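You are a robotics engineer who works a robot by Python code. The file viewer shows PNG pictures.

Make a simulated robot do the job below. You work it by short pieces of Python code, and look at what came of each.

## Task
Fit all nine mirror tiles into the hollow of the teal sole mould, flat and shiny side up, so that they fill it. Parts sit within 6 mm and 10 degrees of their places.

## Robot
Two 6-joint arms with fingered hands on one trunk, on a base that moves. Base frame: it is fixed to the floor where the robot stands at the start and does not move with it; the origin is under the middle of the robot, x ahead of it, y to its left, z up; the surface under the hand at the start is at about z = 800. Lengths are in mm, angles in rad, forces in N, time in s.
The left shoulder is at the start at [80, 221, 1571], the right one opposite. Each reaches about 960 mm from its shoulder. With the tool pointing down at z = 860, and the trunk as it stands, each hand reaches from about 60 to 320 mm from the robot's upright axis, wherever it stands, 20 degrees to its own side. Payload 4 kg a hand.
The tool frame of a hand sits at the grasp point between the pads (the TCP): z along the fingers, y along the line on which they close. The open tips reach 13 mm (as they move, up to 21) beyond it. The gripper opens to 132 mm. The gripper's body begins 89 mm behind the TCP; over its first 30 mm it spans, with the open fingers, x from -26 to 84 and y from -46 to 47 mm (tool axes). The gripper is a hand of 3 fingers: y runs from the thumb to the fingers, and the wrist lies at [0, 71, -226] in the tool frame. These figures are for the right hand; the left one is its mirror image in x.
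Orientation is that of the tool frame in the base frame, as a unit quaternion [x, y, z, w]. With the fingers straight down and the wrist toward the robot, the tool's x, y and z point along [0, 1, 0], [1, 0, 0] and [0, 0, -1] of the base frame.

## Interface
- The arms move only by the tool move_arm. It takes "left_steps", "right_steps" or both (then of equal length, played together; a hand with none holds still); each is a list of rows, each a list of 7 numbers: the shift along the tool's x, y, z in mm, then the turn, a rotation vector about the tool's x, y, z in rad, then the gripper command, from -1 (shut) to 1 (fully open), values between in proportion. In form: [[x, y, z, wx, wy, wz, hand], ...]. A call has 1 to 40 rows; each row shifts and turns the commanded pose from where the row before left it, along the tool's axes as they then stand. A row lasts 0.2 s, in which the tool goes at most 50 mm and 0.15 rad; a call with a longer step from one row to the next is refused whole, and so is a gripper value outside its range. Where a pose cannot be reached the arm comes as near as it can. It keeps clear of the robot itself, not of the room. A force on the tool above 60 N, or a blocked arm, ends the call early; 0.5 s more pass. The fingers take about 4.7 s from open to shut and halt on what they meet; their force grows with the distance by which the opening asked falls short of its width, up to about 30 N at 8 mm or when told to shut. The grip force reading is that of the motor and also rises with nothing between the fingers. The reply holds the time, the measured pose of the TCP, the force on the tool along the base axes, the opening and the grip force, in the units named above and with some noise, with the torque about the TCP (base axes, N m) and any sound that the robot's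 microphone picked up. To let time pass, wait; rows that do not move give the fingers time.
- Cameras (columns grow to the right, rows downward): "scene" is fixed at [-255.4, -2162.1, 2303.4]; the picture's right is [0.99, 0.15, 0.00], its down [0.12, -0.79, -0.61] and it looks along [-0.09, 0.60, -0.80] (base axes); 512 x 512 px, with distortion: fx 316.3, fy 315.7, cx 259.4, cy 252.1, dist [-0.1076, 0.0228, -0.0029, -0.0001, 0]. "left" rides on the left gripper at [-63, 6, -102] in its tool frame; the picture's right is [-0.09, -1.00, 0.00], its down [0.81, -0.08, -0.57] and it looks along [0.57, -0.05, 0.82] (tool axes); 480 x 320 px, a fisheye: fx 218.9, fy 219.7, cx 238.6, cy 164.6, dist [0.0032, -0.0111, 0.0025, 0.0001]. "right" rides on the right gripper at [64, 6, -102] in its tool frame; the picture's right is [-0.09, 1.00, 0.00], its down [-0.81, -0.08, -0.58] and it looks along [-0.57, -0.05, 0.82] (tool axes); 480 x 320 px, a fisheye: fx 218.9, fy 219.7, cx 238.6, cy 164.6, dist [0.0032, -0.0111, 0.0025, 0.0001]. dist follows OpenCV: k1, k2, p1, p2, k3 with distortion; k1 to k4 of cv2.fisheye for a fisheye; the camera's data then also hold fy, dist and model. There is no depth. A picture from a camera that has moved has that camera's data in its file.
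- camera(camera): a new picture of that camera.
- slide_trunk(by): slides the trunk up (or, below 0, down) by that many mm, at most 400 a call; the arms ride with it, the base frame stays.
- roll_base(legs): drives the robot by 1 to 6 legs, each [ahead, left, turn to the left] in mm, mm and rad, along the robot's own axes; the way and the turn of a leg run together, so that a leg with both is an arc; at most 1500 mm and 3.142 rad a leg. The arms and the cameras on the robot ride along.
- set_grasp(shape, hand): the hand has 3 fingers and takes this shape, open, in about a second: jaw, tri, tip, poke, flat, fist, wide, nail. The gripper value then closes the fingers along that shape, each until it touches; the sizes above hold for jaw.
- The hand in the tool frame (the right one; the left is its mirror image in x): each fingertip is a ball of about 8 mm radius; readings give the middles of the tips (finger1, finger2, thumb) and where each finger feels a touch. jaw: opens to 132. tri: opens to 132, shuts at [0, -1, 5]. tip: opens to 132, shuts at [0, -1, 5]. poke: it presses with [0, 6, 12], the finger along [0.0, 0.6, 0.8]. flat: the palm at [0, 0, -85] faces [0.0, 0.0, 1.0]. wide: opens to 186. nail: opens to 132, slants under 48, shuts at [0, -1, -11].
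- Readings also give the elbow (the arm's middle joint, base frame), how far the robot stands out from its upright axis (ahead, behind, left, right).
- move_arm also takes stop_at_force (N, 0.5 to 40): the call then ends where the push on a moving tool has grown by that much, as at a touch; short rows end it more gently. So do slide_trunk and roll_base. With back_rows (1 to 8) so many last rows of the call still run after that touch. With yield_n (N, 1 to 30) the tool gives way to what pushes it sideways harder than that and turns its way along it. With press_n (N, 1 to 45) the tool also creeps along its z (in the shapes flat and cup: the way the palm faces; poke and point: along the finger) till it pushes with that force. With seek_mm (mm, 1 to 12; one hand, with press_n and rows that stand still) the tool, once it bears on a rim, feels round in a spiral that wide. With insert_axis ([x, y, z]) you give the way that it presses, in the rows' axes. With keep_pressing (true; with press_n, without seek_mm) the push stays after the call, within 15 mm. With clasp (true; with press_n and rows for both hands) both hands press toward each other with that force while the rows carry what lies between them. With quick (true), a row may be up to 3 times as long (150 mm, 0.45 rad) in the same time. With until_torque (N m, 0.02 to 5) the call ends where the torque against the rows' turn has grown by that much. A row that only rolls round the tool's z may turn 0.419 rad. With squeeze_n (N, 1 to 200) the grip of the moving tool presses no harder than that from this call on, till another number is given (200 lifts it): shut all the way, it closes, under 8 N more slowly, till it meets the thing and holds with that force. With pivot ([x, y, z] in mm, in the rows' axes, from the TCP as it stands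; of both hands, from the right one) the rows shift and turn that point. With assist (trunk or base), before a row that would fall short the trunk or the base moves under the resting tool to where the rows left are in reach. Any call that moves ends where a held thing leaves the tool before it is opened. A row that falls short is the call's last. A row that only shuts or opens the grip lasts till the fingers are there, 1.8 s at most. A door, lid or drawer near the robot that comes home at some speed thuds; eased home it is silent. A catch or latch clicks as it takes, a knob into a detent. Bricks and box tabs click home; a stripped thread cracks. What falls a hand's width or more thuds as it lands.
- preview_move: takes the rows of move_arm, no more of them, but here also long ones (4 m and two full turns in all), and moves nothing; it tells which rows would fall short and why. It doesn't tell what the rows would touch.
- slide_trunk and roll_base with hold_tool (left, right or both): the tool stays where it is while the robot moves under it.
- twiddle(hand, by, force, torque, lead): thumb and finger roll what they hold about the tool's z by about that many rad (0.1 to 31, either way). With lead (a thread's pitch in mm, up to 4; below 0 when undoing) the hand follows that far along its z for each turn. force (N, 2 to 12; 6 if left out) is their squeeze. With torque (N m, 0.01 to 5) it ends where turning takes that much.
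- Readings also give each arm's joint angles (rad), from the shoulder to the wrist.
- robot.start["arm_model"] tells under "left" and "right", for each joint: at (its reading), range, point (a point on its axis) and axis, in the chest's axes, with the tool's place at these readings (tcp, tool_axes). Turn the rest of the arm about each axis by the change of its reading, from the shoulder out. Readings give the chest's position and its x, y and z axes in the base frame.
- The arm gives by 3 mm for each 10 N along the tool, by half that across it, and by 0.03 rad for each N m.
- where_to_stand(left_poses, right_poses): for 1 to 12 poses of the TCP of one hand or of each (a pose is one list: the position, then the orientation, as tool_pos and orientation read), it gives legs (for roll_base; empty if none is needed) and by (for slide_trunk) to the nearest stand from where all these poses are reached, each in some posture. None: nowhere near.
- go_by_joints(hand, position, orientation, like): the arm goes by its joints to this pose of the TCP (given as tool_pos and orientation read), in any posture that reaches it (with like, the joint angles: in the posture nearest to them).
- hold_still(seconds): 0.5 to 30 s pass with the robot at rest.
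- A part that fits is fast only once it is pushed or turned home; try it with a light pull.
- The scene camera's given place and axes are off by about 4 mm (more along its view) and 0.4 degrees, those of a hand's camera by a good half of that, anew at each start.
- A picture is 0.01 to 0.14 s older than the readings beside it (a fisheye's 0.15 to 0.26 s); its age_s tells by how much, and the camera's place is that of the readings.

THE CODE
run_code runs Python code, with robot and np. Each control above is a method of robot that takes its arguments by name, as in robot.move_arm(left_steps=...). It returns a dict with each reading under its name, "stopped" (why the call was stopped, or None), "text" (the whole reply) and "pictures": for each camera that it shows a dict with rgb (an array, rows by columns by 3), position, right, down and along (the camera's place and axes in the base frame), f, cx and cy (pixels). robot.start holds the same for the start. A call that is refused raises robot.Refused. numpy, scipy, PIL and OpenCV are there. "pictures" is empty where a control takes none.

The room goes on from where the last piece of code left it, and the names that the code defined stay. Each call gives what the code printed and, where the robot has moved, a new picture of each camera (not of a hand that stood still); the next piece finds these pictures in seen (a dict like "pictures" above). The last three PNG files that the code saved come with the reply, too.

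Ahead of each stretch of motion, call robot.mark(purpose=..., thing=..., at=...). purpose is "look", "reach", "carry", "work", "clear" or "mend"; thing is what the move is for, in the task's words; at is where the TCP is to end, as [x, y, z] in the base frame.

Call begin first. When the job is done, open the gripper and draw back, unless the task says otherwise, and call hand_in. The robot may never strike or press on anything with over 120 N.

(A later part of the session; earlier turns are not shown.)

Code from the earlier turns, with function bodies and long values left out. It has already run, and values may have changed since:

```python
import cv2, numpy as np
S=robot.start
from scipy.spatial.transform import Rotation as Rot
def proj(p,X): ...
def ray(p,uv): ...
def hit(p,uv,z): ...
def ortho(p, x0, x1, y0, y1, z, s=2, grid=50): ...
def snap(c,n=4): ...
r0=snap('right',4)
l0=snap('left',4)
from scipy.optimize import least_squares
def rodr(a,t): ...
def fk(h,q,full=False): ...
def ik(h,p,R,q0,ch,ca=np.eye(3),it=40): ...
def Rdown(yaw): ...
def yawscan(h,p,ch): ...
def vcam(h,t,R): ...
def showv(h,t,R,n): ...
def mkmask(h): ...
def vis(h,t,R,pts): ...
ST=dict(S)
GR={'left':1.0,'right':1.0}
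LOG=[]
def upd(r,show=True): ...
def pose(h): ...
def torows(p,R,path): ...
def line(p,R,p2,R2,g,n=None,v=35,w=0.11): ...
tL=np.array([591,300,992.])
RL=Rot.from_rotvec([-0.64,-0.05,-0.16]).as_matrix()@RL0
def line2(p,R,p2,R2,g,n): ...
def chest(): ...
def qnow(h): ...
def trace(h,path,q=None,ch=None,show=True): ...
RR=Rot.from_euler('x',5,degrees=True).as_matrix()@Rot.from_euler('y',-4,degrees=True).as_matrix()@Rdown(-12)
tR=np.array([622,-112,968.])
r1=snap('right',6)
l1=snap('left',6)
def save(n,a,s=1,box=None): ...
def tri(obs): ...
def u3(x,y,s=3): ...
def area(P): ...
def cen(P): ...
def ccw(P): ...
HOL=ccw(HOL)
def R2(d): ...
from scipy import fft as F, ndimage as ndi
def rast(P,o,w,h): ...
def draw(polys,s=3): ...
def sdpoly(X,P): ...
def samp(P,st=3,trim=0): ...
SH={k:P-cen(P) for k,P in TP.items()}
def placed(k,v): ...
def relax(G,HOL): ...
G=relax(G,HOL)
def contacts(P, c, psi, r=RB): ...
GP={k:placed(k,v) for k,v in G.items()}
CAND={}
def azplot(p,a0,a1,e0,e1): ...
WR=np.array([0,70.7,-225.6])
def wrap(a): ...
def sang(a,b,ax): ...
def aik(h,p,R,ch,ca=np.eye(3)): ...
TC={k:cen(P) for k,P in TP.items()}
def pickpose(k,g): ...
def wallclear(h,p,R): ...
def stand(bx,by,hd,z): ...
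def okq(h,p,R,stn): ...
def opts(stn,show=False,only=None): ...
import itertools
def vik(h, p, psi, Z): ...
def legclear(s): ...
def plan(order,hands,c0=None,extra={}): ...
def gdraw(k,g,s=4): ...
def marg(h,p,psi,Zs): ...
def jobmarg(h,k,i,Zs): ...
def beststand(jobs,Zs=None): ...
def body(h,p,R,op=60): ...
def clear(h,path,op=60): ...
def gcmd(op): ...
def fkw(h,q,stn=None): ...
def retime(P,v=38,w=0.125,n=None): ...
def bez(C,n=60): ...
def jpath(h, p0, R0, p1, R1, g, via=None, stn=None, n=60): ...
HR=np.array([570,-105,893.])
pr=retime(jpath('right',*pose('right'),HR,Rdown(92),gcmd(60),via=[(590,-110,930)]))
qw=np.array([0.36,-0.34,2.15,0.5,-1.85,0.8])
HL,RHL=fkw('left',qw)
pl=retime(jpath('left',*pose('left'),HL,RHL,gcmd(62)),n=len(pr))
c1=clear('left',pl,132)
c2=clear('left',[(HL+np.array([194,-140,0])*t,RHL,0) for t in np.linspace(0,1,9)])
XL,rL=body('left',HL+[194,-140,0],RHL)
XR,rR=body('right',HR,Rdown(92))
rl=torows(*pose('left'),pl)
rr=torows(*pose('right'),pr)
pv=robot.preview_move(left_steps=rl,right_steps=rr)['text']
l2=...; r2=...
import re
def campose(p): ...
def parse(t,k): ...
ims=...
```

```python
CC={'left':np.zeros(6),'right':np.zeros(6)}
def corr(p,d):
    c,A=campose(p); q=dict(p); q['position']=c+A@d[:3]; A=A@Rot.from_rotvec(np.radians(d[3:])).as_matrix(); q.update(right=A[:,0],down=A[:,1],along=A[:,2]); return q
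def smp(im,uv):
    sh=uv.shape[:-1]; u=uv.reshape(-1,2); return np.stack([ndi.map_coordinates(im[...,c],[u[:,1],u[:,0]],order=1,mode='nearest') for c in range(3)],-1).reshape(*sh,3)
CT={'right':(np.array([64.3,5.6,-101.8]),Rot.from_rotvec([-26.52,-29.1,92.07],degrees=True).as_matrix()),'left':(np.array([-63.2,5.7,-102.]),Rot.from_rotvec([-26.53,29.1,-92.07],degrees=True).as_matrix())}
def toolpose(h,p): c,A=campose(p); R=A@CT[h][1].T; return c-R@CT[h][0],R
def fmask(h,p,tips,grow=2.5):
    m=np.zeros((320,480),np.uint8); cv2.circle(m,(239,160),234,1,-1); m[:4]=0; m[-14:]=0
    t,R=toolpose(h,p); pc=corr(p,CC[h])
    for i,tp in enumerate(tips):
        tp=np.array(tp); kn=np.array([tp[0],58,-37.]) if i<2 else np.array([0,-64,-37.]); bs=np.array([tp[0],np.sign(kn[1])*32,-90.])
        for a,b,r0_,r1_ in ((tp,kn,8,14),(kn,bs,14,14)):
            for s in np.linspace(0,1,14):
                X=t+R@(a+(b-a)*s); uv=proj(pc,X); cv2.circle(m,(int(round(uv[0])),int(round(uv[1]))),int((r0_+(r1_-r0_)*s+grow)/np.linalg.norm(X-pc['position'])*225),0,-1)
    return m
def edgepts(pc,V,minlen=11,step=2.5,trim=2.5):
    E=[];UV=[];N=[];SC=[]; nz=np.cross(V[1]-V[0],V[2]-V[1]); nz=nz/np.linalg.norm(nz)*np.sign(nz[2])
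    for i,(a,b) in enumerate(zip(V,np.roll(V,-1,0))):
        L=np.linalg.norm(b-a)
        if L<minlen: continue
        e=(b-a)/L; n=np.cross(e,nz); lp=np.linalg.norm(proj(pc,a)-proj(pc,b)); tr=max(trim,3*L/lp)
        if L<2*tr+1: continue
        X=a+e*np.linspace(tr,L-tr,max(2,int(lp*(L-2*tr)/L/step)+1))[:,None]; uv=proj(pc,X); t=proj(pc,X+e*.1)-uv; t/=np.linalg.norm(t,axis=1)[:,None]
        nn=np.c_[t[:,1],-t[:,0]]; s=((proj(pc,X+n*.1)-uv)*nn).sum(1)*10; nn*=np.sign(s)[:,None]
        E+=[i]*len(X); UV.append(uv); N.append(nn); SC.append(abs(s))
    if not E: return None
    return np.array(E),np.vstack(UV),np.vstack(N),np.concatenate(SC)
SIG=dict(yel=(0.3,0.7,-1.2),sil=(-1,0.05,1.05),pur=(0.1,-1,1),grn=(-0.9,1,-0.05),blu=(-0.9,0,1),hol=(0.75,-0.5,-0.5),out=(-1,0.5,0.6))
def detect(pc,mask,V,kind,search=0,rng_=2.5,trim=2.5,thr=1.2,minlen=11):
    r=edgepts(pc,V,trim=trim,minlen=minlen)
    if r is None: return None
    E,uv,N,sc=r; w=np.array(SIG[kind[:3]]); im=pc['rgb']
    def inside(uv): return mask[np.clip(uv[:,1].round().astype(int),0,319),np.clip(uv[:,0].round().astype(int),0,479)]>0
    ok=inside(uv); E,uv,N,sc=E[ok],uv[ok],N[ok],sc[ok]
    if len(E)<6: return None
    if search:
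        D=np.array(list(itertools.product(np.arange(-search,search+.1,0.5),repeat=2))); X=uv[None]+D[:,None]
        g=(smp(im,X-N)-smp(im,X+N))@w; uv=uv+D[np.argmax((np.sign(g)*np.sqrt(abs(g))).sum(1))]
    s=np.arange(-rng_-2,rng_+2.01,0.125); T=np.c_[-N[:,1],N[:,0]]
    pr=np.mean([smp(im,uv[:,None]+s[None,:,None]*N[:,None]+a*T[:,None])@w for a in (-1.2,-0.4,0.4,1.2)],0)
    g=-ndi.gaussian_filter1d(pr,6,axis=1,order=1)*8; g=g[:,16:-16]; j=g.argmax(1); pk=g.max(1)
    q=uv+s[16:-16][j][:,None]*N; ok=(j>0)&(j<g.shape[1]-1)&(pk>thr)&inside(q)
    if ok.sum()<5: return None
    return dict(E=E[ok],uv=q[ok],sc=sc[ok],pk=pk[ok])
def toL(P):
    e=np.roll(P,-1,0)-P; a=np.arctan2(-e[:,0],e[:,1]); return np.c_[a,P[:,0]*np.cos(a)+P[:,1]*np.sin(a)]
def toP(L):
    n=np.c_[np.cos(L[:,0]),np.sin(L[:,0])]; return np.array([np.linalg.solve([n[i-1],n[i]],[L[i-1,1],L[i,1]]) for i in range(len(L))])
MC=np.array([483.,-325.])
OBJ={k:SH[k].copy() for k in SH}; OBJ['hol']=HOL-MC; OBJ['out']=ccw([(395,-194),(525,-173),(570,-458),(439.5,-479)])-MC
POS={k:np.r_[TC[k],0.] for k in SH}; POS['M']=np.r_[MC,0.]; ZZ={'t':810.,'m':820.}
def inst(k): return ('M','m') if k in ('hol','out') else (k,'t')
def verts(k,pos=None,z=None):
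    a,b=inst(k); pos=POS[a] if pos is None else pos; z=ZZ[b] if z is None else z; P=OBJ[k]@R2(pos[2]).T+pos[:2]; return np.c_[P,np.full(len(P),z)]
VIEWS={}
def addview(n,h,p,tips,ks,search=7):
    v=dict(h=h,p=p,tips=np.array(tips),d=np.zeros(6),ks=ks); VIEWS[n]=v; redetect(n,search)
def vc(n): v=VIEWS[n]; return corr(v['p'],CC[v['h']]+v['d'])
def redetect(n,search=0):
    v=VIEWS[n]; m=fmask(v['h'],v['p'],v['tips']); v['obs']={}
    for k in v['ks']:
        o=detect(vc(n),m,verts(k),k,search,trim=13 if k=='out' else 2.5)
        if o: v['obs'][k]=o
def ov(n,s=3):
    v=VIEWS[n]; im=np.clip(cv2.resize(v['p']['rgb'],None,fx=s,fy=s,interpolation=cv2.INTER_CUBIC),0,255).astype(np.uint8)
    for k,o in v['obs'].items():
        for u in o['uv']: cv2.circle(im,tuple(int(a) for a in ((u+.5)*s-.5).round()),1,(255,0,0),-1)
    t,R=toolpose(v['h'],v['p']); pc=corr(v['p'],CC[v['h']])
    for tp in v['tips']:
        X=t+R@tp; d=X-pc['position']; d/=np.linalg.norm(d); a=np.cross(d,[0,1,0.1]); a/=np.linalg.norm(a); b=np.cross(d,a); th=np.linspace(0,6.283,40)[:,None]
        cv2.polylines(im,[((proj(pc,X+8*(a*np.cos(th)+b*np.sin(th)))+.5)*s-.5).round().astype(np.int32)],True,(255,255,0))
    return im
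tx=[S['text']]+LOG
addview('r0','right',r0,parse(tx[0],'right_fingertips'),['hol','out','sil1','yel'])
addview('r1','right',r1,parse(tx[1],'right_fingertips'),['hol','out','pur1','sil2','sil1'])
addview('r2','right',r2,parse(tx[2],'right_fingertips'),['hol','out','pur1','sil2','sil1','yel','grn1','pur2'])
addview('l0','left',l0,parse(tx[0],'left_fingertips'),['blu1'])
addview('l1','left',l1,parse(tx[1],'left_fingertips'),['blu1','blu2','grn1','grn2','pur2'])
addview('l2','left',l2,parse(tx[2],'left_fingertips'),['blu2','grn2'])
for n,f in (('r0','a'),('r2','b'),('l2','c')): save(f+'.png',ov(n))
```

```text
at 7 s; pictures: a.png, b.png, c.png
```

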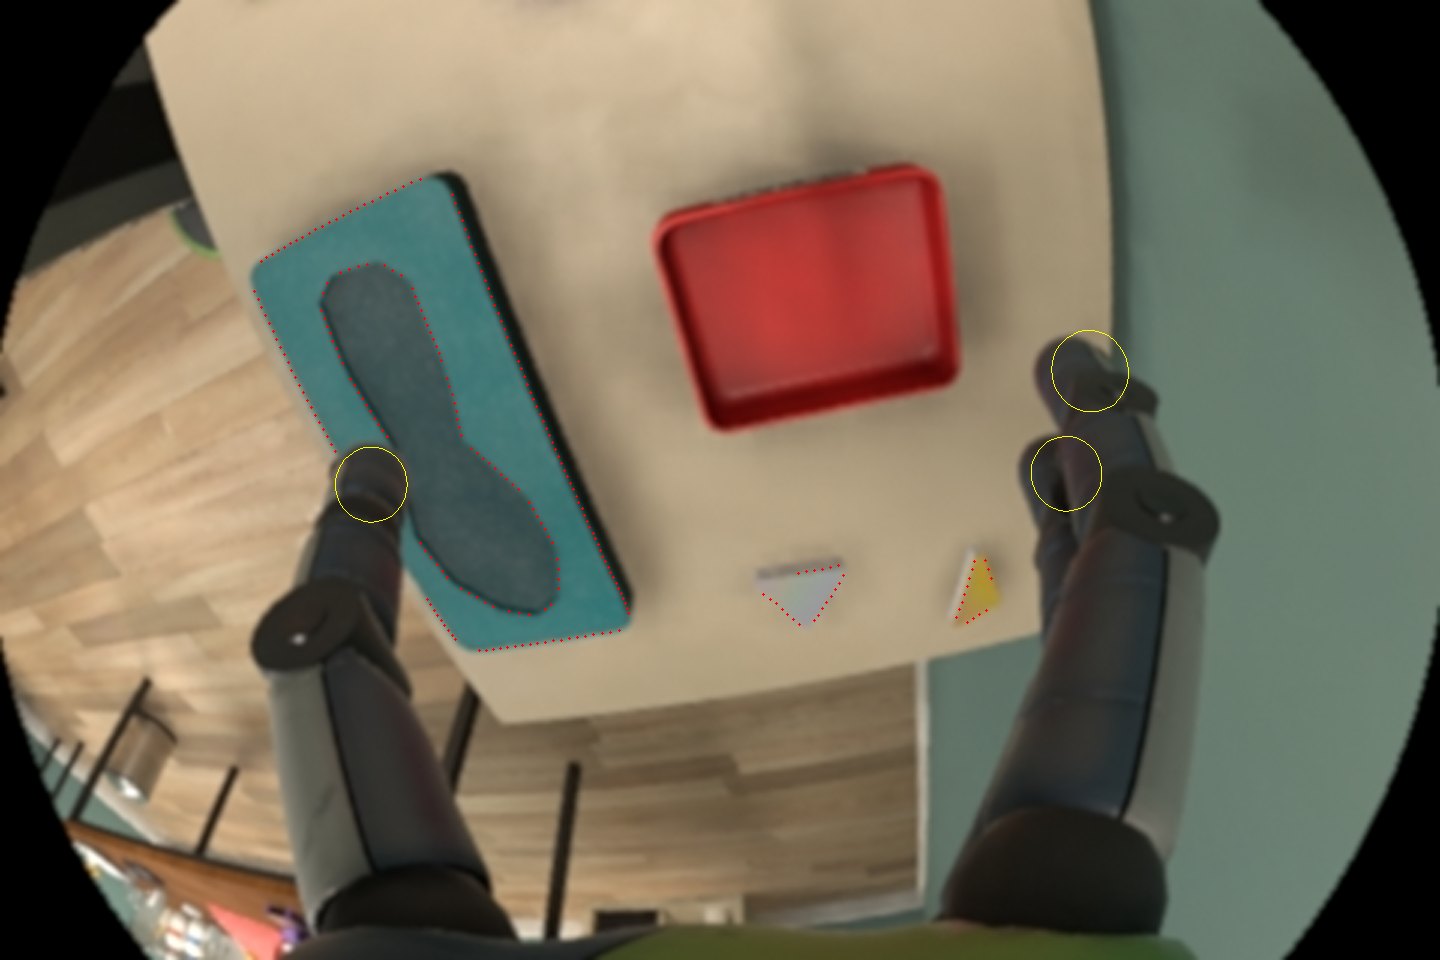

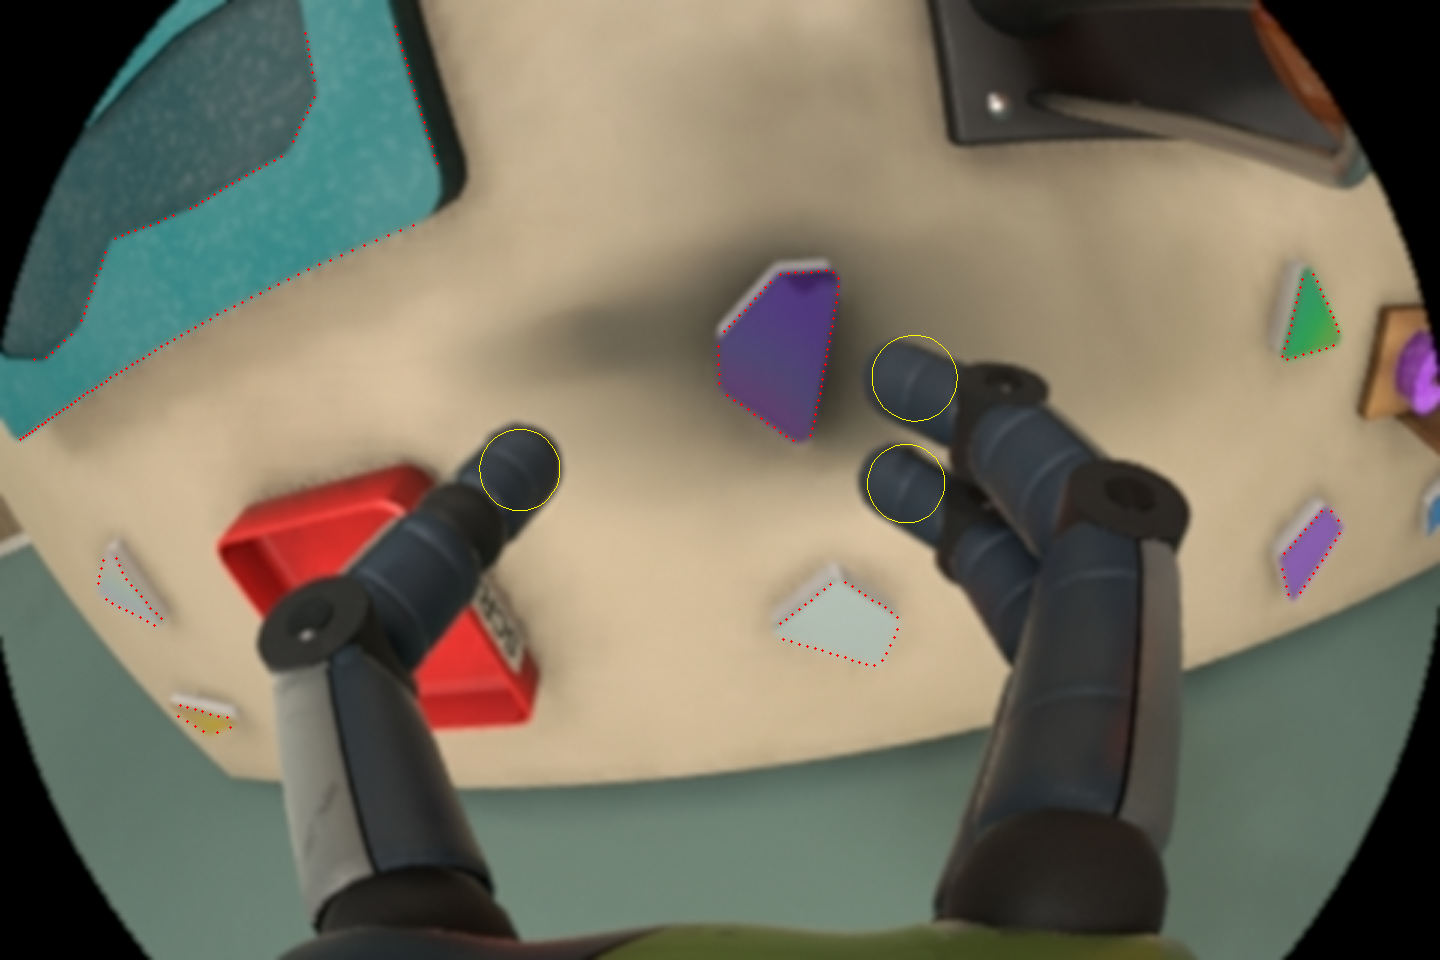

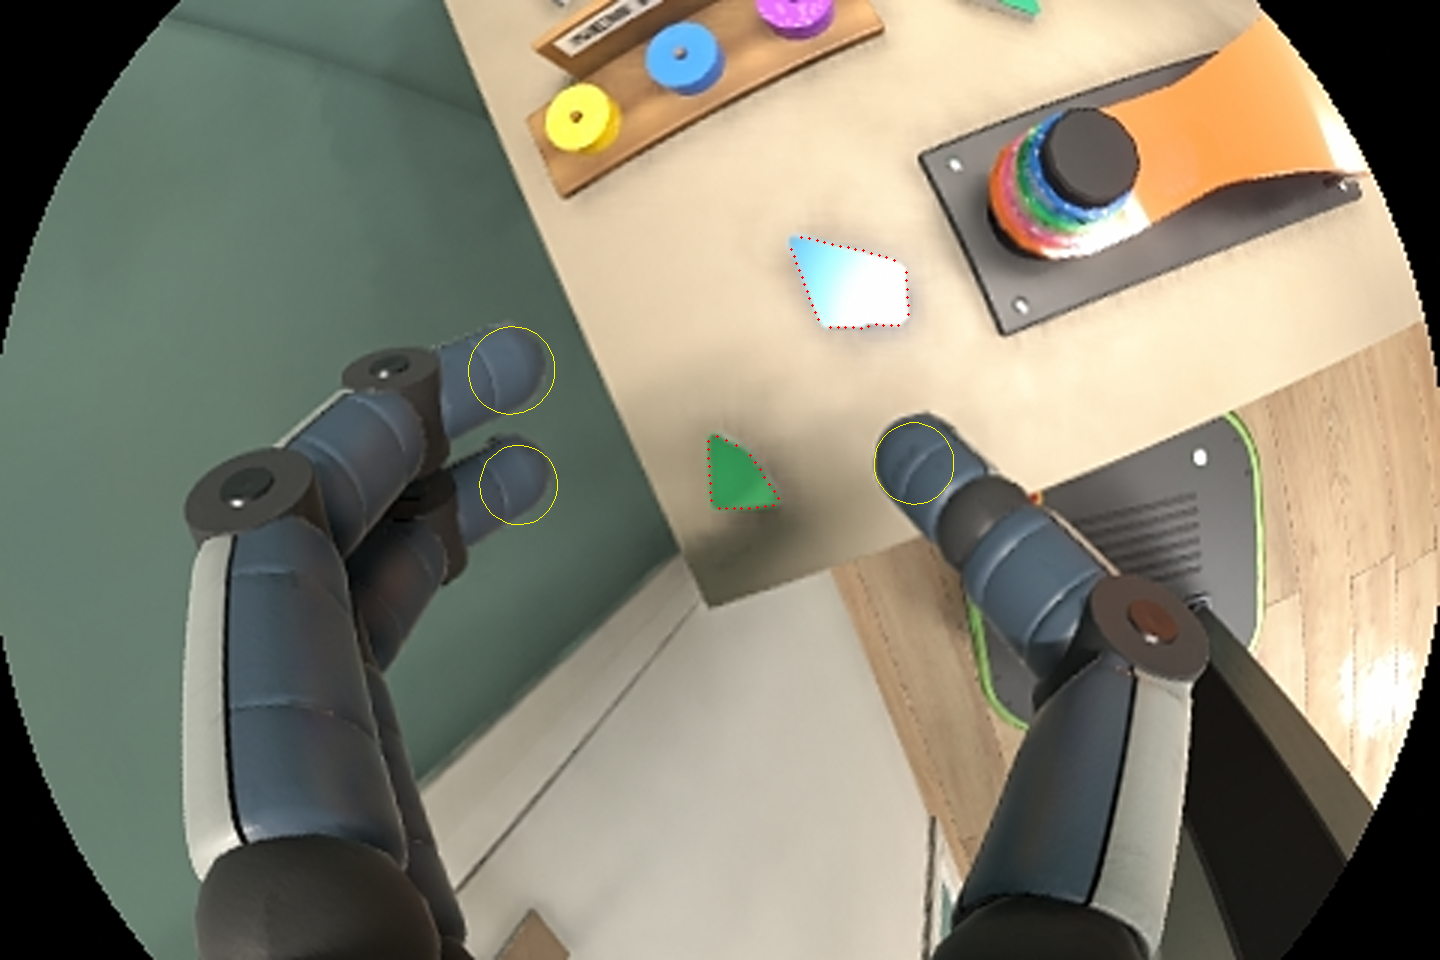

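```python
L0={k:toL(OBJ[k]) for k in OBJ}
def tipobs(h,p,tips):
    # silhouette points on the pad side of each fingertip ball
    t,R=toolpose(h,p); pc=corr(p,CC[h]); out=[]
    for i,tp in enumerate(tips):
        X=t+R@tp; d=X-pc['position']; d/=np.linalg.norm(d); a=-np.sign(tp[1])*R[:,1]; a=a-d*(a@d); a/=np.linalg.norm(a); b=np.cross(d,a); b*=np.sign(b@R[:,2]); th=np.radians(np.linspace(-35,35,8))[:,None]
        uv=proj(pc,X+8*(a*np.cos(th)+b*np.sin(th))); N=uv-proj(pc,X); N/=np.linalg.norm(N,axis=1)[:,None]; s=np.arange(-8,8,.125)
        g=ndi.gaussian_filter1d(smp(p['rgb'],uv[:,None]+s[None,:,None]*N[:,None]).mean(-1),6,axis=1,order=1); out.append(uv+s[g.argmax(1)][:,None]*N)
    return out
def ba(names=None,free=None,show=True):
    names=list(VIEWS) if names is None else names; free=list(OBJ) if free is None else free
    parts=[CC['left'],CC['right'],[ZZ['t'],ZZ['m']]]+[VIEWS[n]['d'] for n in names]+[toL(OBJ[k]).ravel() for k in free]; cut=np.cumsum([len(a) for a in parts])[:-1]
    LF={k:toL(OBJ[k]) for k in OBJ}; RY={}
    for n in names:
        v=VIEWS[n]; v['cA']=campose(v['p']); Rr=np.array([v['p'][a] for a in ('right','down','along')])
        for k,o in v['obs'].items(): RY[n,k]=ray(v['p'],o['uv'])@np.linalg.inv(Rr)
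    def res(x,det=False):
        P=np.split(x,cut); cc=dict(left=P[0],right=P[1]); zz=dict(t=P[2][0],m=P[2][1]); Ls={**LF,**{k:P[3+len(names)+i].reshape(-1,2) for i,k in enumerate(free)}}
        r=[P[0]/[2,2,2.5,.25,.25,.25],P[1]/[2,2,2.5,.25,.25,.25]]; D={}
        for k in free: r+= [wrap(Ls[k][:,0]-L0[k][:,0])/0.1,(Ls[k][:,1]-L0[k][:,1])/15]
        for i,n in enumerate(names):
            v=VIEWS[n]; d=P[3+i]; r.append(d/v.get('sig',np.array([.6,.6,.6,.08,.08,.08]))); d=d+cc[v['h']]; c,A=v['cA']; c=c+A@d[:3]; A=A@Rot.from_rotvec(np.radians(d[3:])).as_matrix()
            for k,o in v['obs'].items():
                a,b=inst(k); w=RY[n,k]@A.T; X=(c+w*((zz[b]-c[2])/w[:,2])[:,None])[:,:2]; X=(X-POS[a][:2])@R2(POS[a][2]); L=Ls[k][o['E']]
                e=(X[:,0]*np.cos(L[:,0])+X[:,1]*np.sin(L[:,0])-L[:,1])*o['sc']; D[n,k]=e; r.append(e/(1+(e/0.4)**2)**0.35/0.45)
        return D if det else np.concatenate(r)
    s=least_squares(res,np.concatenate(parts),method='lm',max_nfev=4000); P=np.split(s.x,cut); sd=np.split(np.sqrt(np.diag(np.linalg.pinv(s.jac.T@s.jac))),cut)
    CC.update(left=P[0],right=P[1]); ZZ.update(t=P[2][0],m=P[2][1])
    for i,n in enumerate(names): VIEWS[n]['d']=P[3+i]
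    for i,k in enumerate(free):
        L=P[3+len(names)+i].reshape(-1,2).copy(); ln=np.linalg.norm(np.roll(OBJ[k],-1,0)-OBJ[k],axis=1)
        seen_=np.zeros(len(L),bool)
        for n in names:
            if k in VIEWS[n]['obs']: seen_[VIEWS[n]['obs'][k]['E']]=True
        nn=np.c_[np.cos(L[:,0]),np.sin(L[:,0])]
        if seen_.any(): sh=np.linalg.lstsq(nn[seen_],(L-LF[k])[seen_,1],rcond=None)[0]; L[~seen_]=LF[k][~seen_]; L[~seen_,1]+=nn[~seen_]@sh
        OBJ[k]=toP(L)
    if show:
        print('CC',CC,sd[0],sd[1]); print('z',P[2],sd[2]); D=res(s.x,True)
        for n in names: print(n,VIEWS[n]['d'],{k:round(float(np.median(abs(e))*1.48),2) for (m,k),e in D.items() if m==n})
ba(show=False)
for n in VIEWS: redetect(n)
ba()
```

```text
CC {'left': array([ 0.29,  1.3 ,  3.96, -0.13,  0.04,  0.01]), 'right': array([ 1.2 ,  0.2 , -4.49, -0.14,  0.37, -0.01])} [1.15 1.18 1.18 0.19 0.14 0.13] [0.56 1.01 1.43 0.08 0.1  0.11]
z [813.19 822.88] [1.81 1.86]
r0 [ 0.2   0.02  0.17 -0.01  0.03  0.05] {'hol': 0.13, 'out': 0.03, 'sil1': 0.16, 'yel': 0.21}
r1 [-0.27 -0.2   0.65  0.01  0.02 -0.04] {'hol': 0.12, 'out': 0.17, 'pur1': 0.34, 'sil2': 0.13}
r2 [ 0.18  0.21 -1.08 -0.02 -0.01 -0.01] {'hol': 0.18, 'out': 0.15, 'pur1': 0.14, 'sil2': 0.18, 'sil1': 0.28, 'yel': 0.48, 'grn1': 0.21, 'pur2': 0.01}
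l0 [-0.19 -0.11  0.12 -0.   -0.02 -0.02] {'blu1': 0.1}
l1 [-0.28  0.33  0.05 -0.01 -0.03  0.02] {'blu1': 0.1, 'blu2': 0.19, 'grn1': 0.18, 'grn2': 0.14, 'pur2': 0.04}
l2 [ 0.5  -0.1   0.05 -0.    0.05 -0.  ] {'blu2': 0.38, 'grn2': 0.1}
at 7 s; pictures: none, as the robot has not moved
```

```python
robot.mark(purpose='reach',thing='purple heel mirror tile',at=ST['right_tool_pos'])
upd(robot.roll_base(legs=[[193,-140,0]],hold_tool='right'))
robot.camera(camera='right'); r3=snap('right',4); l3=snap('left',4)
addview('r3','right',r3,ST['right_fingertips'],['hol','out','pur1','sil2','sil1','grn1','pur2'])
addview('l3','left',l3,ST['left_fingertips'],['blu2','grn2','grn1','pur1','pur2','blu1','sil2'])
save('a.png',ov('r3')); save('b.png',ov('l3')); print(toolpose('right',r2),toolpose('right',r3))
```

```text
t: 13.1
left_tool_pos: [579.1, 140.3, 1027.3]
left_orientation: [0.206, 0.951, 0.121, 0.194]
left_force: [0.3, 0.1, -0.9]
left_ft_torque: [-0.04, 0.01, -0.01]
left_opening: 61.2
left_grip_force: 0.1
left_shape: jaw
left_fingertips: [[-12.6, 38.7, 4.8], [12.5, 38.9, 4.4], [0.0, -39.2, 4.4]]
left_joint angles: [0.367, -0.346, 0.0, 2.161, 0.497, -1.857, 0.789]
left_elbow: [186.7, 46.1, 1205.2]
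right_tool_pos: [574.2, -106.0, 893.3]
right_orientation: [-0.018, 1.0, 0.002, 0.001]
right_force: [-0.4, -0.1, 0.5]
right_ft_torque: [0.01, 0.01, -0.02]
right_opening: 58.4
right_grip_force: 0.0
right_shape: jaw
right_fingertips: [[11.7, 37.4, 6.1], [-12.0, 37.2, 6.2], [0.4, -39.3, 3.3]]
right_joint angles: [-0.838, 0.187, 0.0, 1.229, -0.492, -1.911, -0.812]
right_elbow: [349.3, -281.2, 1211.4]
trunk travel left (down, up): [-824.0, 16.0]
robot x, y, heading: [197.4, -146.0, 0.005]
stands out: [432.0, 290.0, 371.0, 321.0]
chest position: [197.3, -142.7, 1570.7]
chest axes: [[1.0, 0.0042, -0.0014], [-0.0042, 1.0, -0.0006], [0.0014, 0.0006, 1.0]]
(array([ 570.91, -104.38,  891.79]), array([[-1.  , -0.03,  0.  ],
       [-0.03,  1.  ,  0.  ],
       [-0.  ,  0.  , -1.  ]])) (array([ 573.71, -104.1 ,  892.51]), array([[-1.  , -0.04,  0.  ],
       [-0.04,  1.  ,  0.  ],
       [-0.  ,  0.  , -1.  ]]))
at 13 s; pictures: scene, left, a.png, b.png
```

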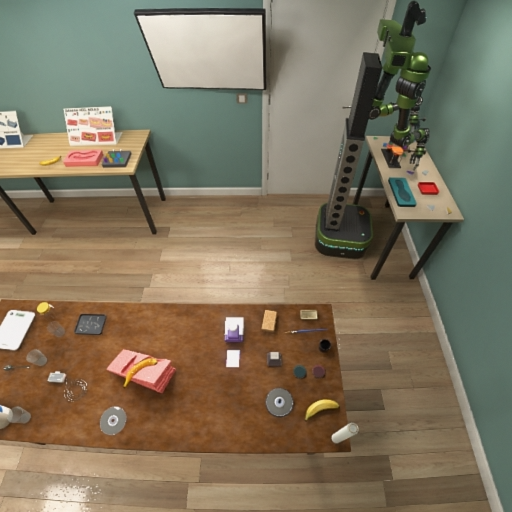

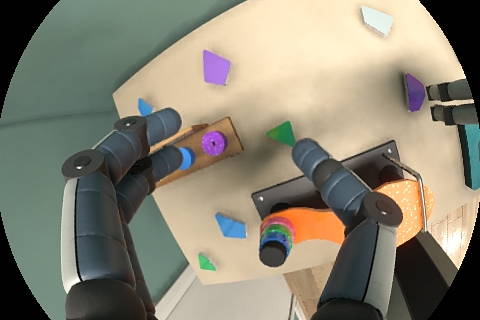

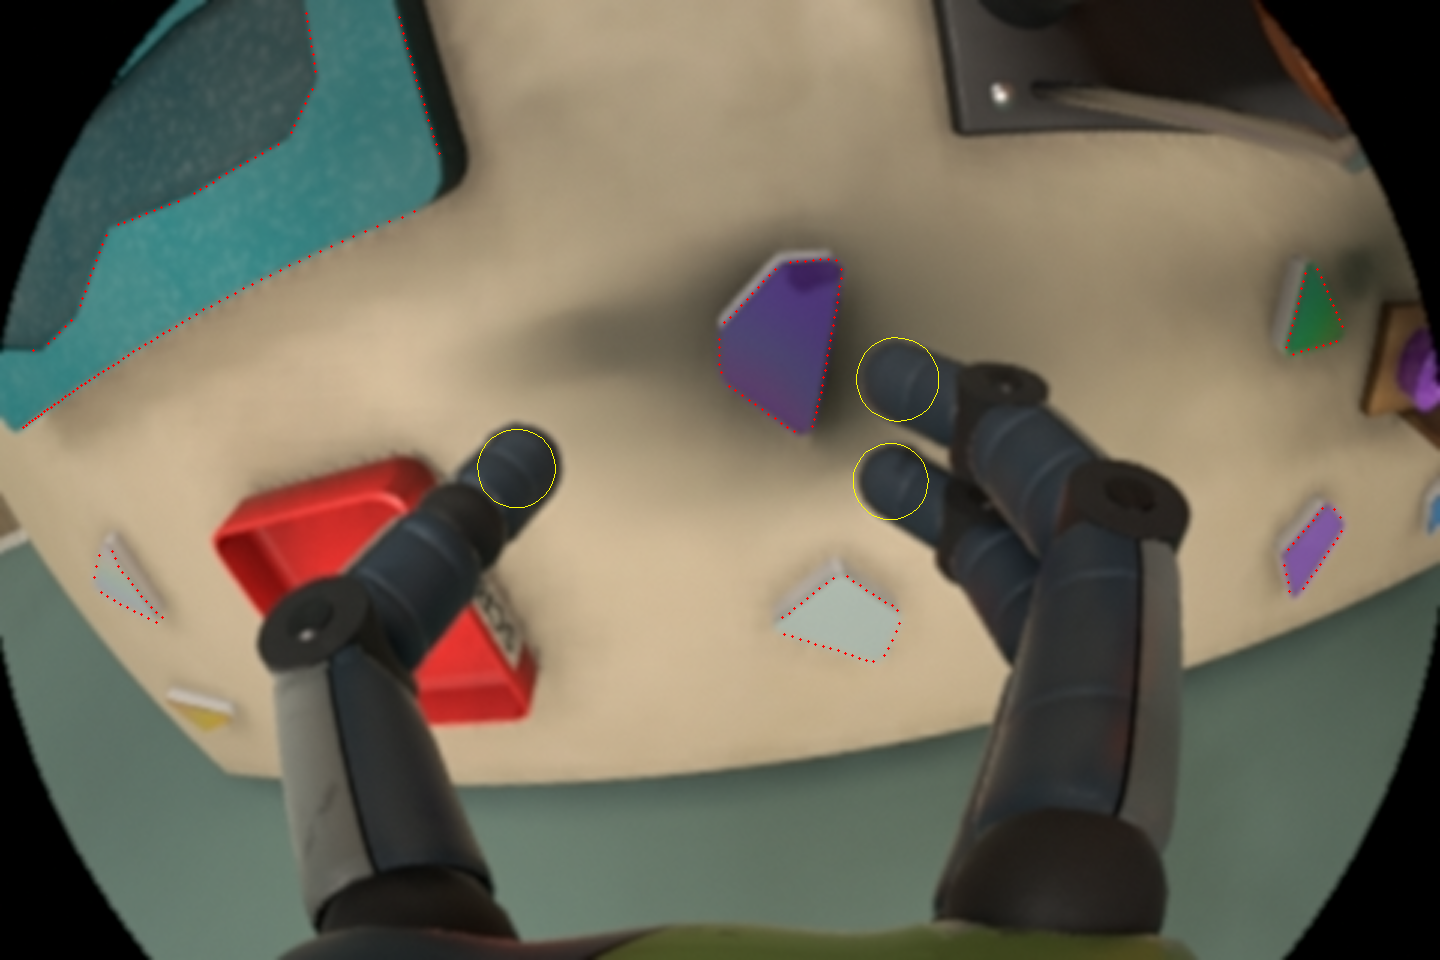

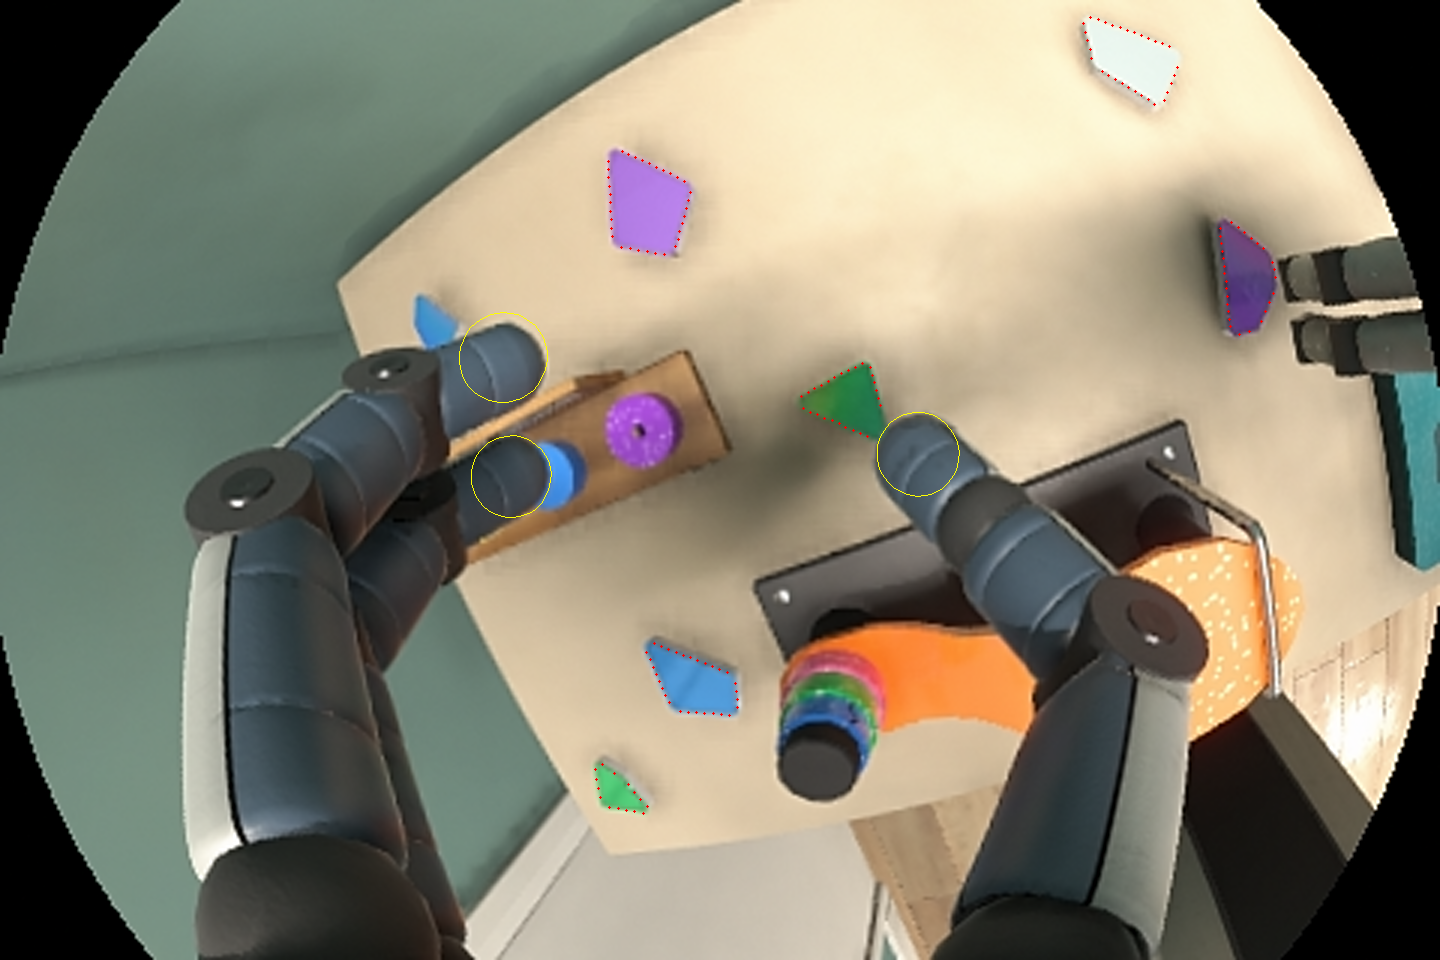

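```python
TIPO=[]
def addtips(n):
    v=VIEWS[n]; Rr=np.array([v['p'][a] for a in ('right','down','along')])
    for tp,uv in zip(v['tips'],tipobs(v['h'],v['p'],v['tips'])):
        w=ray(v['p'],uv)@np.linalg.inv(Rr); w/=np.linalg.norm(w,axis=1)[:,None]; X=CT[v['h']][1].T@(tp-CT[v['h']][0])-CC[v['h']][:3]; D=np.linalg.norm(X)
        f=lambda a:np.linalg.norm(np.cross(w,np.r_[a,X[2]]/np.linalg.norm(np.r_[a,X[2]])),axis=1)*D-8
        s=least_squares(f,X[:2],loss='soft_l1',f_scale=0.2); d=np.r_[s.x,X[2]]; TIPO.append((v['h'],tp,d/np.linalg.norm(d)))
for n in ['r2','l2']: addtips(n)
def tipres(cc):
    r=[]
    for h,tp,d in TIPO:
        X=Rot.from_rotvec(np.radians(cc[h][3:])).as_matrix().T@(CT[h][1].T@(tp-CT[h][0])-cc[h][:3]); r.append(X-d*(X@d))
    return np.array(r)
print(tipres(CC))
import inspect
def ba(names=None,free=None,show=True):
    names=list(VIEWS) if names is None else names; free=list(OBJ) if free is None else free
    parts=[CC['left'],CC['right'],[ZZ['t'],ZZ['m']]]+[VIEWS[n]['d'] for n in names]+[toL(OBJ[k]).ravel() for k in free]; cut=np.cumsum([len(a) for a in parts])[:-1]
    LF={k:toL(OBJ[k]) for k in OBJ}; RY={}
    for n in names:
        v=VIEWS[n]; v['cA']=campose(v['p']); Rr=np.array([v['p'][a] for a in ('right','down','along')])
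        for k,o in v['obs'].items(): RY[n,k]=ray(v['p'],o['uv'])@np.linalg.inv(Rr)
    def res(x,det=False):
        P=np.split(x,cut); cc=dict(left=P[0],right=P[1]); zz=dict(t=P[2][0],m=P[2][1]); Ls={**LF,**{k:P[3+len(names)+i].reshape(-1,2) for i,k in enumerate(free)}}
        r=[P[0]/[2,2,2.5,.25,.25,.25],P[1]/[2,2,2.5,.25,.25,.25],tipres(cc).ravel()/0.7,[(zz[a]-b)/c for a,b,c in ZPRI]]; D={}
        for k in free: r+= [wrap(Ls[k][:,0]-L0[k][:,0])/0.1,(Ls[k][:,1]-L0[k][:,1])/15]
        for i,n in enumerate(names):
            v=VIEWS[n]; d=P[3+i]; r.append(d/v.get('sig',VSIG)); d=d+cc[v['h']]; c,A=v['cA']; c=c+A@d[:3]; A=A@Rot.from_rotvec(np.radians(d[3:])).as_matrix()
            for k,o in v['obs'].items():
                a,b=inst(k); w=RY[n,k]@A.T; X=(c+w*((zz[b]-c[2])/w[:,2])[:,None])[:,:2]; X=(X-POS[a][:2])@R2(POS[a][2]); L=Ls[k][o['E']]
                e=(X[:,0]*np.cos(L[:,0])+X[:,1]*np.sin(L[:,0])-L[:,1])*o['sc']; D[n,k]=e; r.append(e/(1+(e/0.4)**2)**0.35/0.45)
        return D if det else np.concatenate(r)
    s=least_squares(res,np.concatenate(parts),method='lm',max_nfev=4000); P=np.split(s.x,cut); sd=np.split(np.sqrt(np.diag(np.linalg.pinv(s.jac.T@s.jac))),cut)
    CC.update(left=P[0],right=P[1]); ZZ.update(t=P[2][0],m=P[2][1])
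    for i,n in enumerate(names): VIEWS[n]['d']=P[3+i]
    for i,k in enumerate(free):
        L=P[3+len(names)+i].reshape(-1,2).copy(); seen_=np.zeros(len(L),bool)
        for n in names:
            if k in VIEWS[n]['obs']: seen_[VIEWS[n]['obs'][k]['E']]=True
        nn=np.c_[np.cos(L[:,0]),np.sin(L[:,0])]
        if seen_.any(): sh=np.linalg.lstsq(nn[seen_],(L-LF[k])[seen_,1],rcond=None)[0]; L[~seen_]=LF[k][~seen_]; L[~seen_,1]+=nn[~seen_]@sh
        OBJ[k]=toP(L)
    if show:
        print('CC',CC,sd[0],sd[1]); print('z',P[2],sd[2]); D=res(s.x,True)
        for n in names: print(n,VIEWS[n]['d'],{k:round(float(np.median(abs(e))*1.48),2) for (m,k),e in D.items() if m==n})
VSIG=np.array([.8,.8,.8,.1,.1,.1]); ZPRI=[]
ba(); print(tipres(CC))
def band(n,k,e,z=None):
    pc=vc(n); V=verts(k); a,b=V[e],V[(e+1)%len(V)]; X=a+(b-a)*np.linspace(.25,.75,15)[:,None]; d=np.arange(-6,30,0.25)
    pr=smp(pc['rgb'],proj(pc,X[None]-d[:,None,None]*np.array([0,0,1.]))).mean(1); g=np.linalg.norm(ndi.gaussian_filter1d(pr,2,axis=0,order=1),axis=1)
    return [(float(d[i]),round(float(g[i]),1)) for i in range(1,len(d)-1) if g[i]>g[i-1] and g[i]>g[i+1] and g[i]>0.25*g.max()]
for n,k in [('r2','pur1'),('r2','sil2'),('r2','grn1'),('r2','pur2'),('r0','sil1'),('l3','pur1'),('l1','grn2'),('r1','out'),('r0','out'),('r1','hol')]:
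    V=verts(k); pc=vc(n)
    for e,L in enumerate(toL(V[:,:2])):
        sl=(pc['position'][:2]@[np.cos(L[0]),np.sin(L[0])]-L[1])/(pc['position'][2]-V[0,2])*(-1 if k=='hol' else 1)
        if sl>0.4 and np.linalg.norm(V[e]-V[(e+1)%len(V)])>15: print(n,k,e,round(sl,2),band(n,k,e))
```

```text
[[-1.29 -0.28  0.33]
 [-1.14  0.04  0.32]
 [-1.33  0.28 -0.39]
 [ 0.56 -1.14 -0.04]
 [ 0.4   0.67  0.15]
 [ 0.48 -1.09 -0.21]]
CC {'left': array([ 0.98,  1.05,  4.06, -0.06, -0.04, -0.05]), 'right': array([ 0.18,  0.4 , -4.32, -0.09,  0.38,  0.02])} [0.49 0.45 0.76 0.12 0.11 0.09] [0.39 0.41 0.76 0.08 0.09 0.09]
z [813.63 823.05] [0.96 1.04]
r0 [ 0.47  0.08  0.46 -0.02  0.05  0.08] {'hol': 0.16, 'out': 0.05, 'sil1': 0.2, 'yel': 0.2}
r1 [ 0.15  0.08  0.76  0.01  0.06 -0.04] {'hol': 0.12, 'out': 0.18, 'pur1': 0.39, 'sil2': 0.17}
r2 [ 0.86  0.04 -1.47 -0.05  0.01  0.01] {'hol': 0.09, 'out': 0.14, 'pur1': 0.1, 'sil2': 0.12, 'sil1': 0.25, 'yel': 0.62, 'grn1': 0.12, 'pur2': 0.05}
l0 [-0.21 -0.25  0.08  0.01 -0.01 -0.02] {'blu1': 0.1}
l1 [-0.57  0.49  0.1  -0.   -0.04  0.07] {'blu1': 0.11, 'blu2': 0.14, 'grn1': 0.21, 'grn2': 0.11, 'pur2': 0.08}
l2 [ 0.49 -0.28  0.26  0.01  0.04 -0.  ] {'blu2': 0.46, 'grn2': 0.1}
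r3 [-0.1   0.2  -0.14  0.04 -0.01 -0.03] {'hol': 0.07, 'out': 0.09, 'pur1': 0.12, 'sil2': 0.11, 'sil1': 0.21, 'grn1': 0.09, 'pur2': 0.04}
l3 [ 0.37  0.76  0.22 -0.04  0.   -0.04] {'blu2': 0.06, 'grn2': 0.23, 'grn1': 0.1, 'pur1': 0.13, 'pur2': 0.09, 'sil2': 0.1}
[[-0.36 -0.37  0.04]
 [-0.19 -0.07  0.05]
 [-0.48  0.18 -0.14]
 [ 0.07 -0.78 -0.14]
 [-0.08  1.04  0.01]
 [ 0.06 -0.68 -0.06]]
r2 sil2 0 0.8 [(-1.25, 2.3), (3.0, 1.4), (10.5, 1.4), (21.0, 0.9)]
r2 sil2 4 0.55 [(-1.25, 2.5), (11.75, 0.7), (23.75, 0.8)]
r2 grn1 1 1.21 [(1.0, 6.6)]
r2 pur2 0 1.86 [(0.75, 5.5), (9.25, 2.2)]
r0 sil1 3 0.92 [(-1.0, 2.2), (10.75, 1.6)]
l3 pur1 4 0.53 [(-2.5, 1.9), (1.25, 2.0), (9.75, 3.3), (22.0, 1.5)]
l1 grn2 1 0.6 [(-1.5, 2.5), (1.5, 6.5), (9.5, 1.6)]
r1 out 1 0.46 [(-0.25, 3.2), (20.25, 3.5)]
r0 out 1 0.43 [(-0.25, 3.2), (20.0, 3.3)]
r1 hol 0 0.9 [(0.0, 4.0), (5.75, 1.6)]
r1 hol 1 0.52 [(-0.25, 2.3), (9.25, 0.6)]
r1 hol 2 1.05 [(0.0, 3.6), (6.25, 1.6)]
r1 hol 3 1.45 [(0.25, 3.9), (5.75, 1.7)]
r1 hol 4 1.56 [(-0.25, 4.2), (5.25, 2.1)]
r1 hol 5 0.82 [(-0.75, 2.4), (6.25, 0.7)]
r1 hol 14 0.78 [(0.0, 3.8), (5.75, 1.7)]
at 13 s; pictures: none, as the robot has not moved
```

```python
def relayout():
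    global G,HOL,GP
    for k in SH: SH[k]=OBJ[k].copy()
    H2=verts('hol')[:,:2]; d=cen(H2)-cen(HOL); HOL=H2
    G={k:np.r_[cen(GP[k])+d-R2(G[k][2])@cen(SH[k]),G[k][2]] for k in G}; G=relax(G,HOL); GP={k:placed(k,v) for k,v in G.items()}
GPSI={k:[g['psi']-G[k][2] for g in CAND[k]] for k in CAND}
relayout(); print(G); save('c.png',draw(GP,5))
def grasp(k,i,off=None):
    # in the tile's own frame: two fingers square on the edge
    P=OBJ[k]; L=toL(P); ln=np.linalg.norm(np.roll(P,-1,0)-P,axis=1); psi=GPSI[k][i]
    if CAND[k][i]['typ']=='edge': e=np.argmin(abs(wrap(L[:,0]-np.radians(psi)))+(ln<12)); psi=np.degrees(L[e,0])
    off=CAND[k][i]['off'] if off is None else off; c0=cen(P)+off*R2(psi+90)[:,0]; c=contacts(P,c0,psi)
    return dict(psi=psi,c=c0+R2(psi)[:,0]*((c[0][0]+c[1][0])/4+c[2][0]/2),w=(c[0][0]+c[1][0])/2-c[2][0]-15.4,ang=np.array([d[1] for d in c]))
def fitpose(pc,mask,k,pos,z,search=4,freez=None):
    pos=np.array(pos,float)
    for it in range(2):
        o=detect(pc,mask,verts(k,pos,z),k,search if it==0 else 0); L=toL(OBJ[k])[o['E']]
        def f(x):
            X=(hit(pc,o['uv'],x[3])[:,:2]-x[:2])@R2(x[2]); return np.r_[(X[:,0]*np.cos(L[:,0])+X[:,1]*np.sin(L[:,0])-L[:,1])*o['sc'],(x[3]-z)*(100 if freez is None else freez)]
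        s=least_squares(f,np.r_[pos,z],loss='soft_l1',f_scale=0.3); pos=s.x[:3]
    return pos,s.x[3],float(np.median(abs(s.fun))*1.48),o
def look(h,n=4):
    robot.camera(camera=h); p=snap(h,n); return p,corr(p,CC[h]),fmask(h,p,ST[h+'_fingertips']),*toolpose(h,p)
def brief(h,r):
    print('stopped:',r['stopped'],*[l for l in r['text'].split('\n') if not re.match('(left_|right_|chest|stands|robot x|trunk|left joints|right joints)',l) or (l.startswith(h+'_') and 'elbow' not in l and 'shape' not in l)],sep=' | ')
def run(h,t,R,path,pre=True,**kw):
    rows=torows(t,R,path)
    if pre:
        pv=robot.preview_move(**{h+'_steps':rows})['text']
        if 'every row is in reach' not in pv: raise Exception(pv)
    r=upd(robot.move_arm(**{h+'_steps':rows},**kw),False); brief(h,r); GR[h]=path[-1][2]; return r
def cpath(t,R,p1,R1,g,via=[],n=40):
    B=bez([t,*via,p1],n); rv=Rot.from_matrix(R1@R.T).as_rotvec(); s=np.linspace(0,1,n); s=s if not via else 1-(1-s)**1.6
    return [(B[i],Rot.from_rotvec(rv*s[i]).as_matrix()@R,g) for i in range(n)]
h='right';k='pur1'; p,pc,m,t,R=look(h); pos,z,e,o=fitpose(pc,m,k,POS[k],ZZ['t']); g=grasp(k,0); print(pos-POS[k],e,g)
tg=np.r_[pos[:2]+R2(pos[2])@g['c'],820.]; Rg=Rdown(g['psi']+pos[2])
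path=retime(cpath(t,R,tg,Rg,gcmd(g['w']+12),[tg+[0,0,45]]),v=14); print(tg,len(path),clear(h,path))
robot.mark(purpose='reach',thing='purple heel mirror tile',at=tg.tolist())
run(h,t,R,path)
p,pc,m,t,R=look(h); addview('r4',h,p,ST[h+'_fingertips'],['pur1','sil2','out','hol','grn1']); save('a.png',ov('r4'))
pos,z,e,o=fitpose(pc,m,k,POS[k],ZZ['t']); print(t,pos-POS[k],e,np.array([t+R@tp for tp in ST[h+'_fingertips']]))
lx=snap('left'); save('b.png',lx['rgb'],8,(360,0,480,160))
```

```text
gap [1.05 1.77] rms 0.5055236537074175
{'pur1': array([ 466.24, -227.49,  224.56]), 'sil1': array([ 482.56, -251.65,  269.76]), 'blu2': array([ 478.97, -296.83,   96.7 ]), 'yel': array([ 472.04, -337.08,  145.57]), 'grn1': array([ 504.49, -334.78,  125.59]), 'pur2': array([ 508.1 , -366.6 ,  134.65]), 'sil2': array([ 471.28, -388.19,   60.89]), 'blu1': array([ 515.67, -415.52,  242.01]), 'grn2': array([ 485.48, -416.23,  -63.42])}
[-0.02  0.12 -0.04] 0.14909424373626712 {'psi': np.float64(81.43112741178133), 'c': array([ 2.45, -2.68]), 'w': np.float64(33.1), 'ang': array([ 0.  , -0.  , -7.56])}
[583.31 -86.01 820.  ] 7 {'shoe': 45, 'bar': 32, 'post': 32, 'toe': 33}
stopped: | None | t: 15.2 | right_tool_pos: [581.8, -88.4, 819.7] | right_orientation: [0.074, 0.997, 0.002, -0.002] | right_force: [1.0, -0.2, 0.3] | right_ft_torque: [0.0, 0.03, -0.04] | right_opening: 44.4 | right_grip_force: 0.1 | right_fingertips: [[12.4, 30.9, 4.6], [-11.6, 29.9, 4.9], [0.7, -31.8, 3.6]] | right_joint angles: [-0.827, 0.41, 0.0, 0.665, -0.365, -1.674, -0.518]
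[581.79 -86.35 820.55] [-0.15 -0.22 -0.04] 0.17940169091218597 [[ 574.    -53.96  816.07]
 [ 597.59  -58.45  815.64]
 [ 576.44 -117.7   816.9 ]]
at 15 s; pictures: scene, right, c.png, a.png, b.png
```

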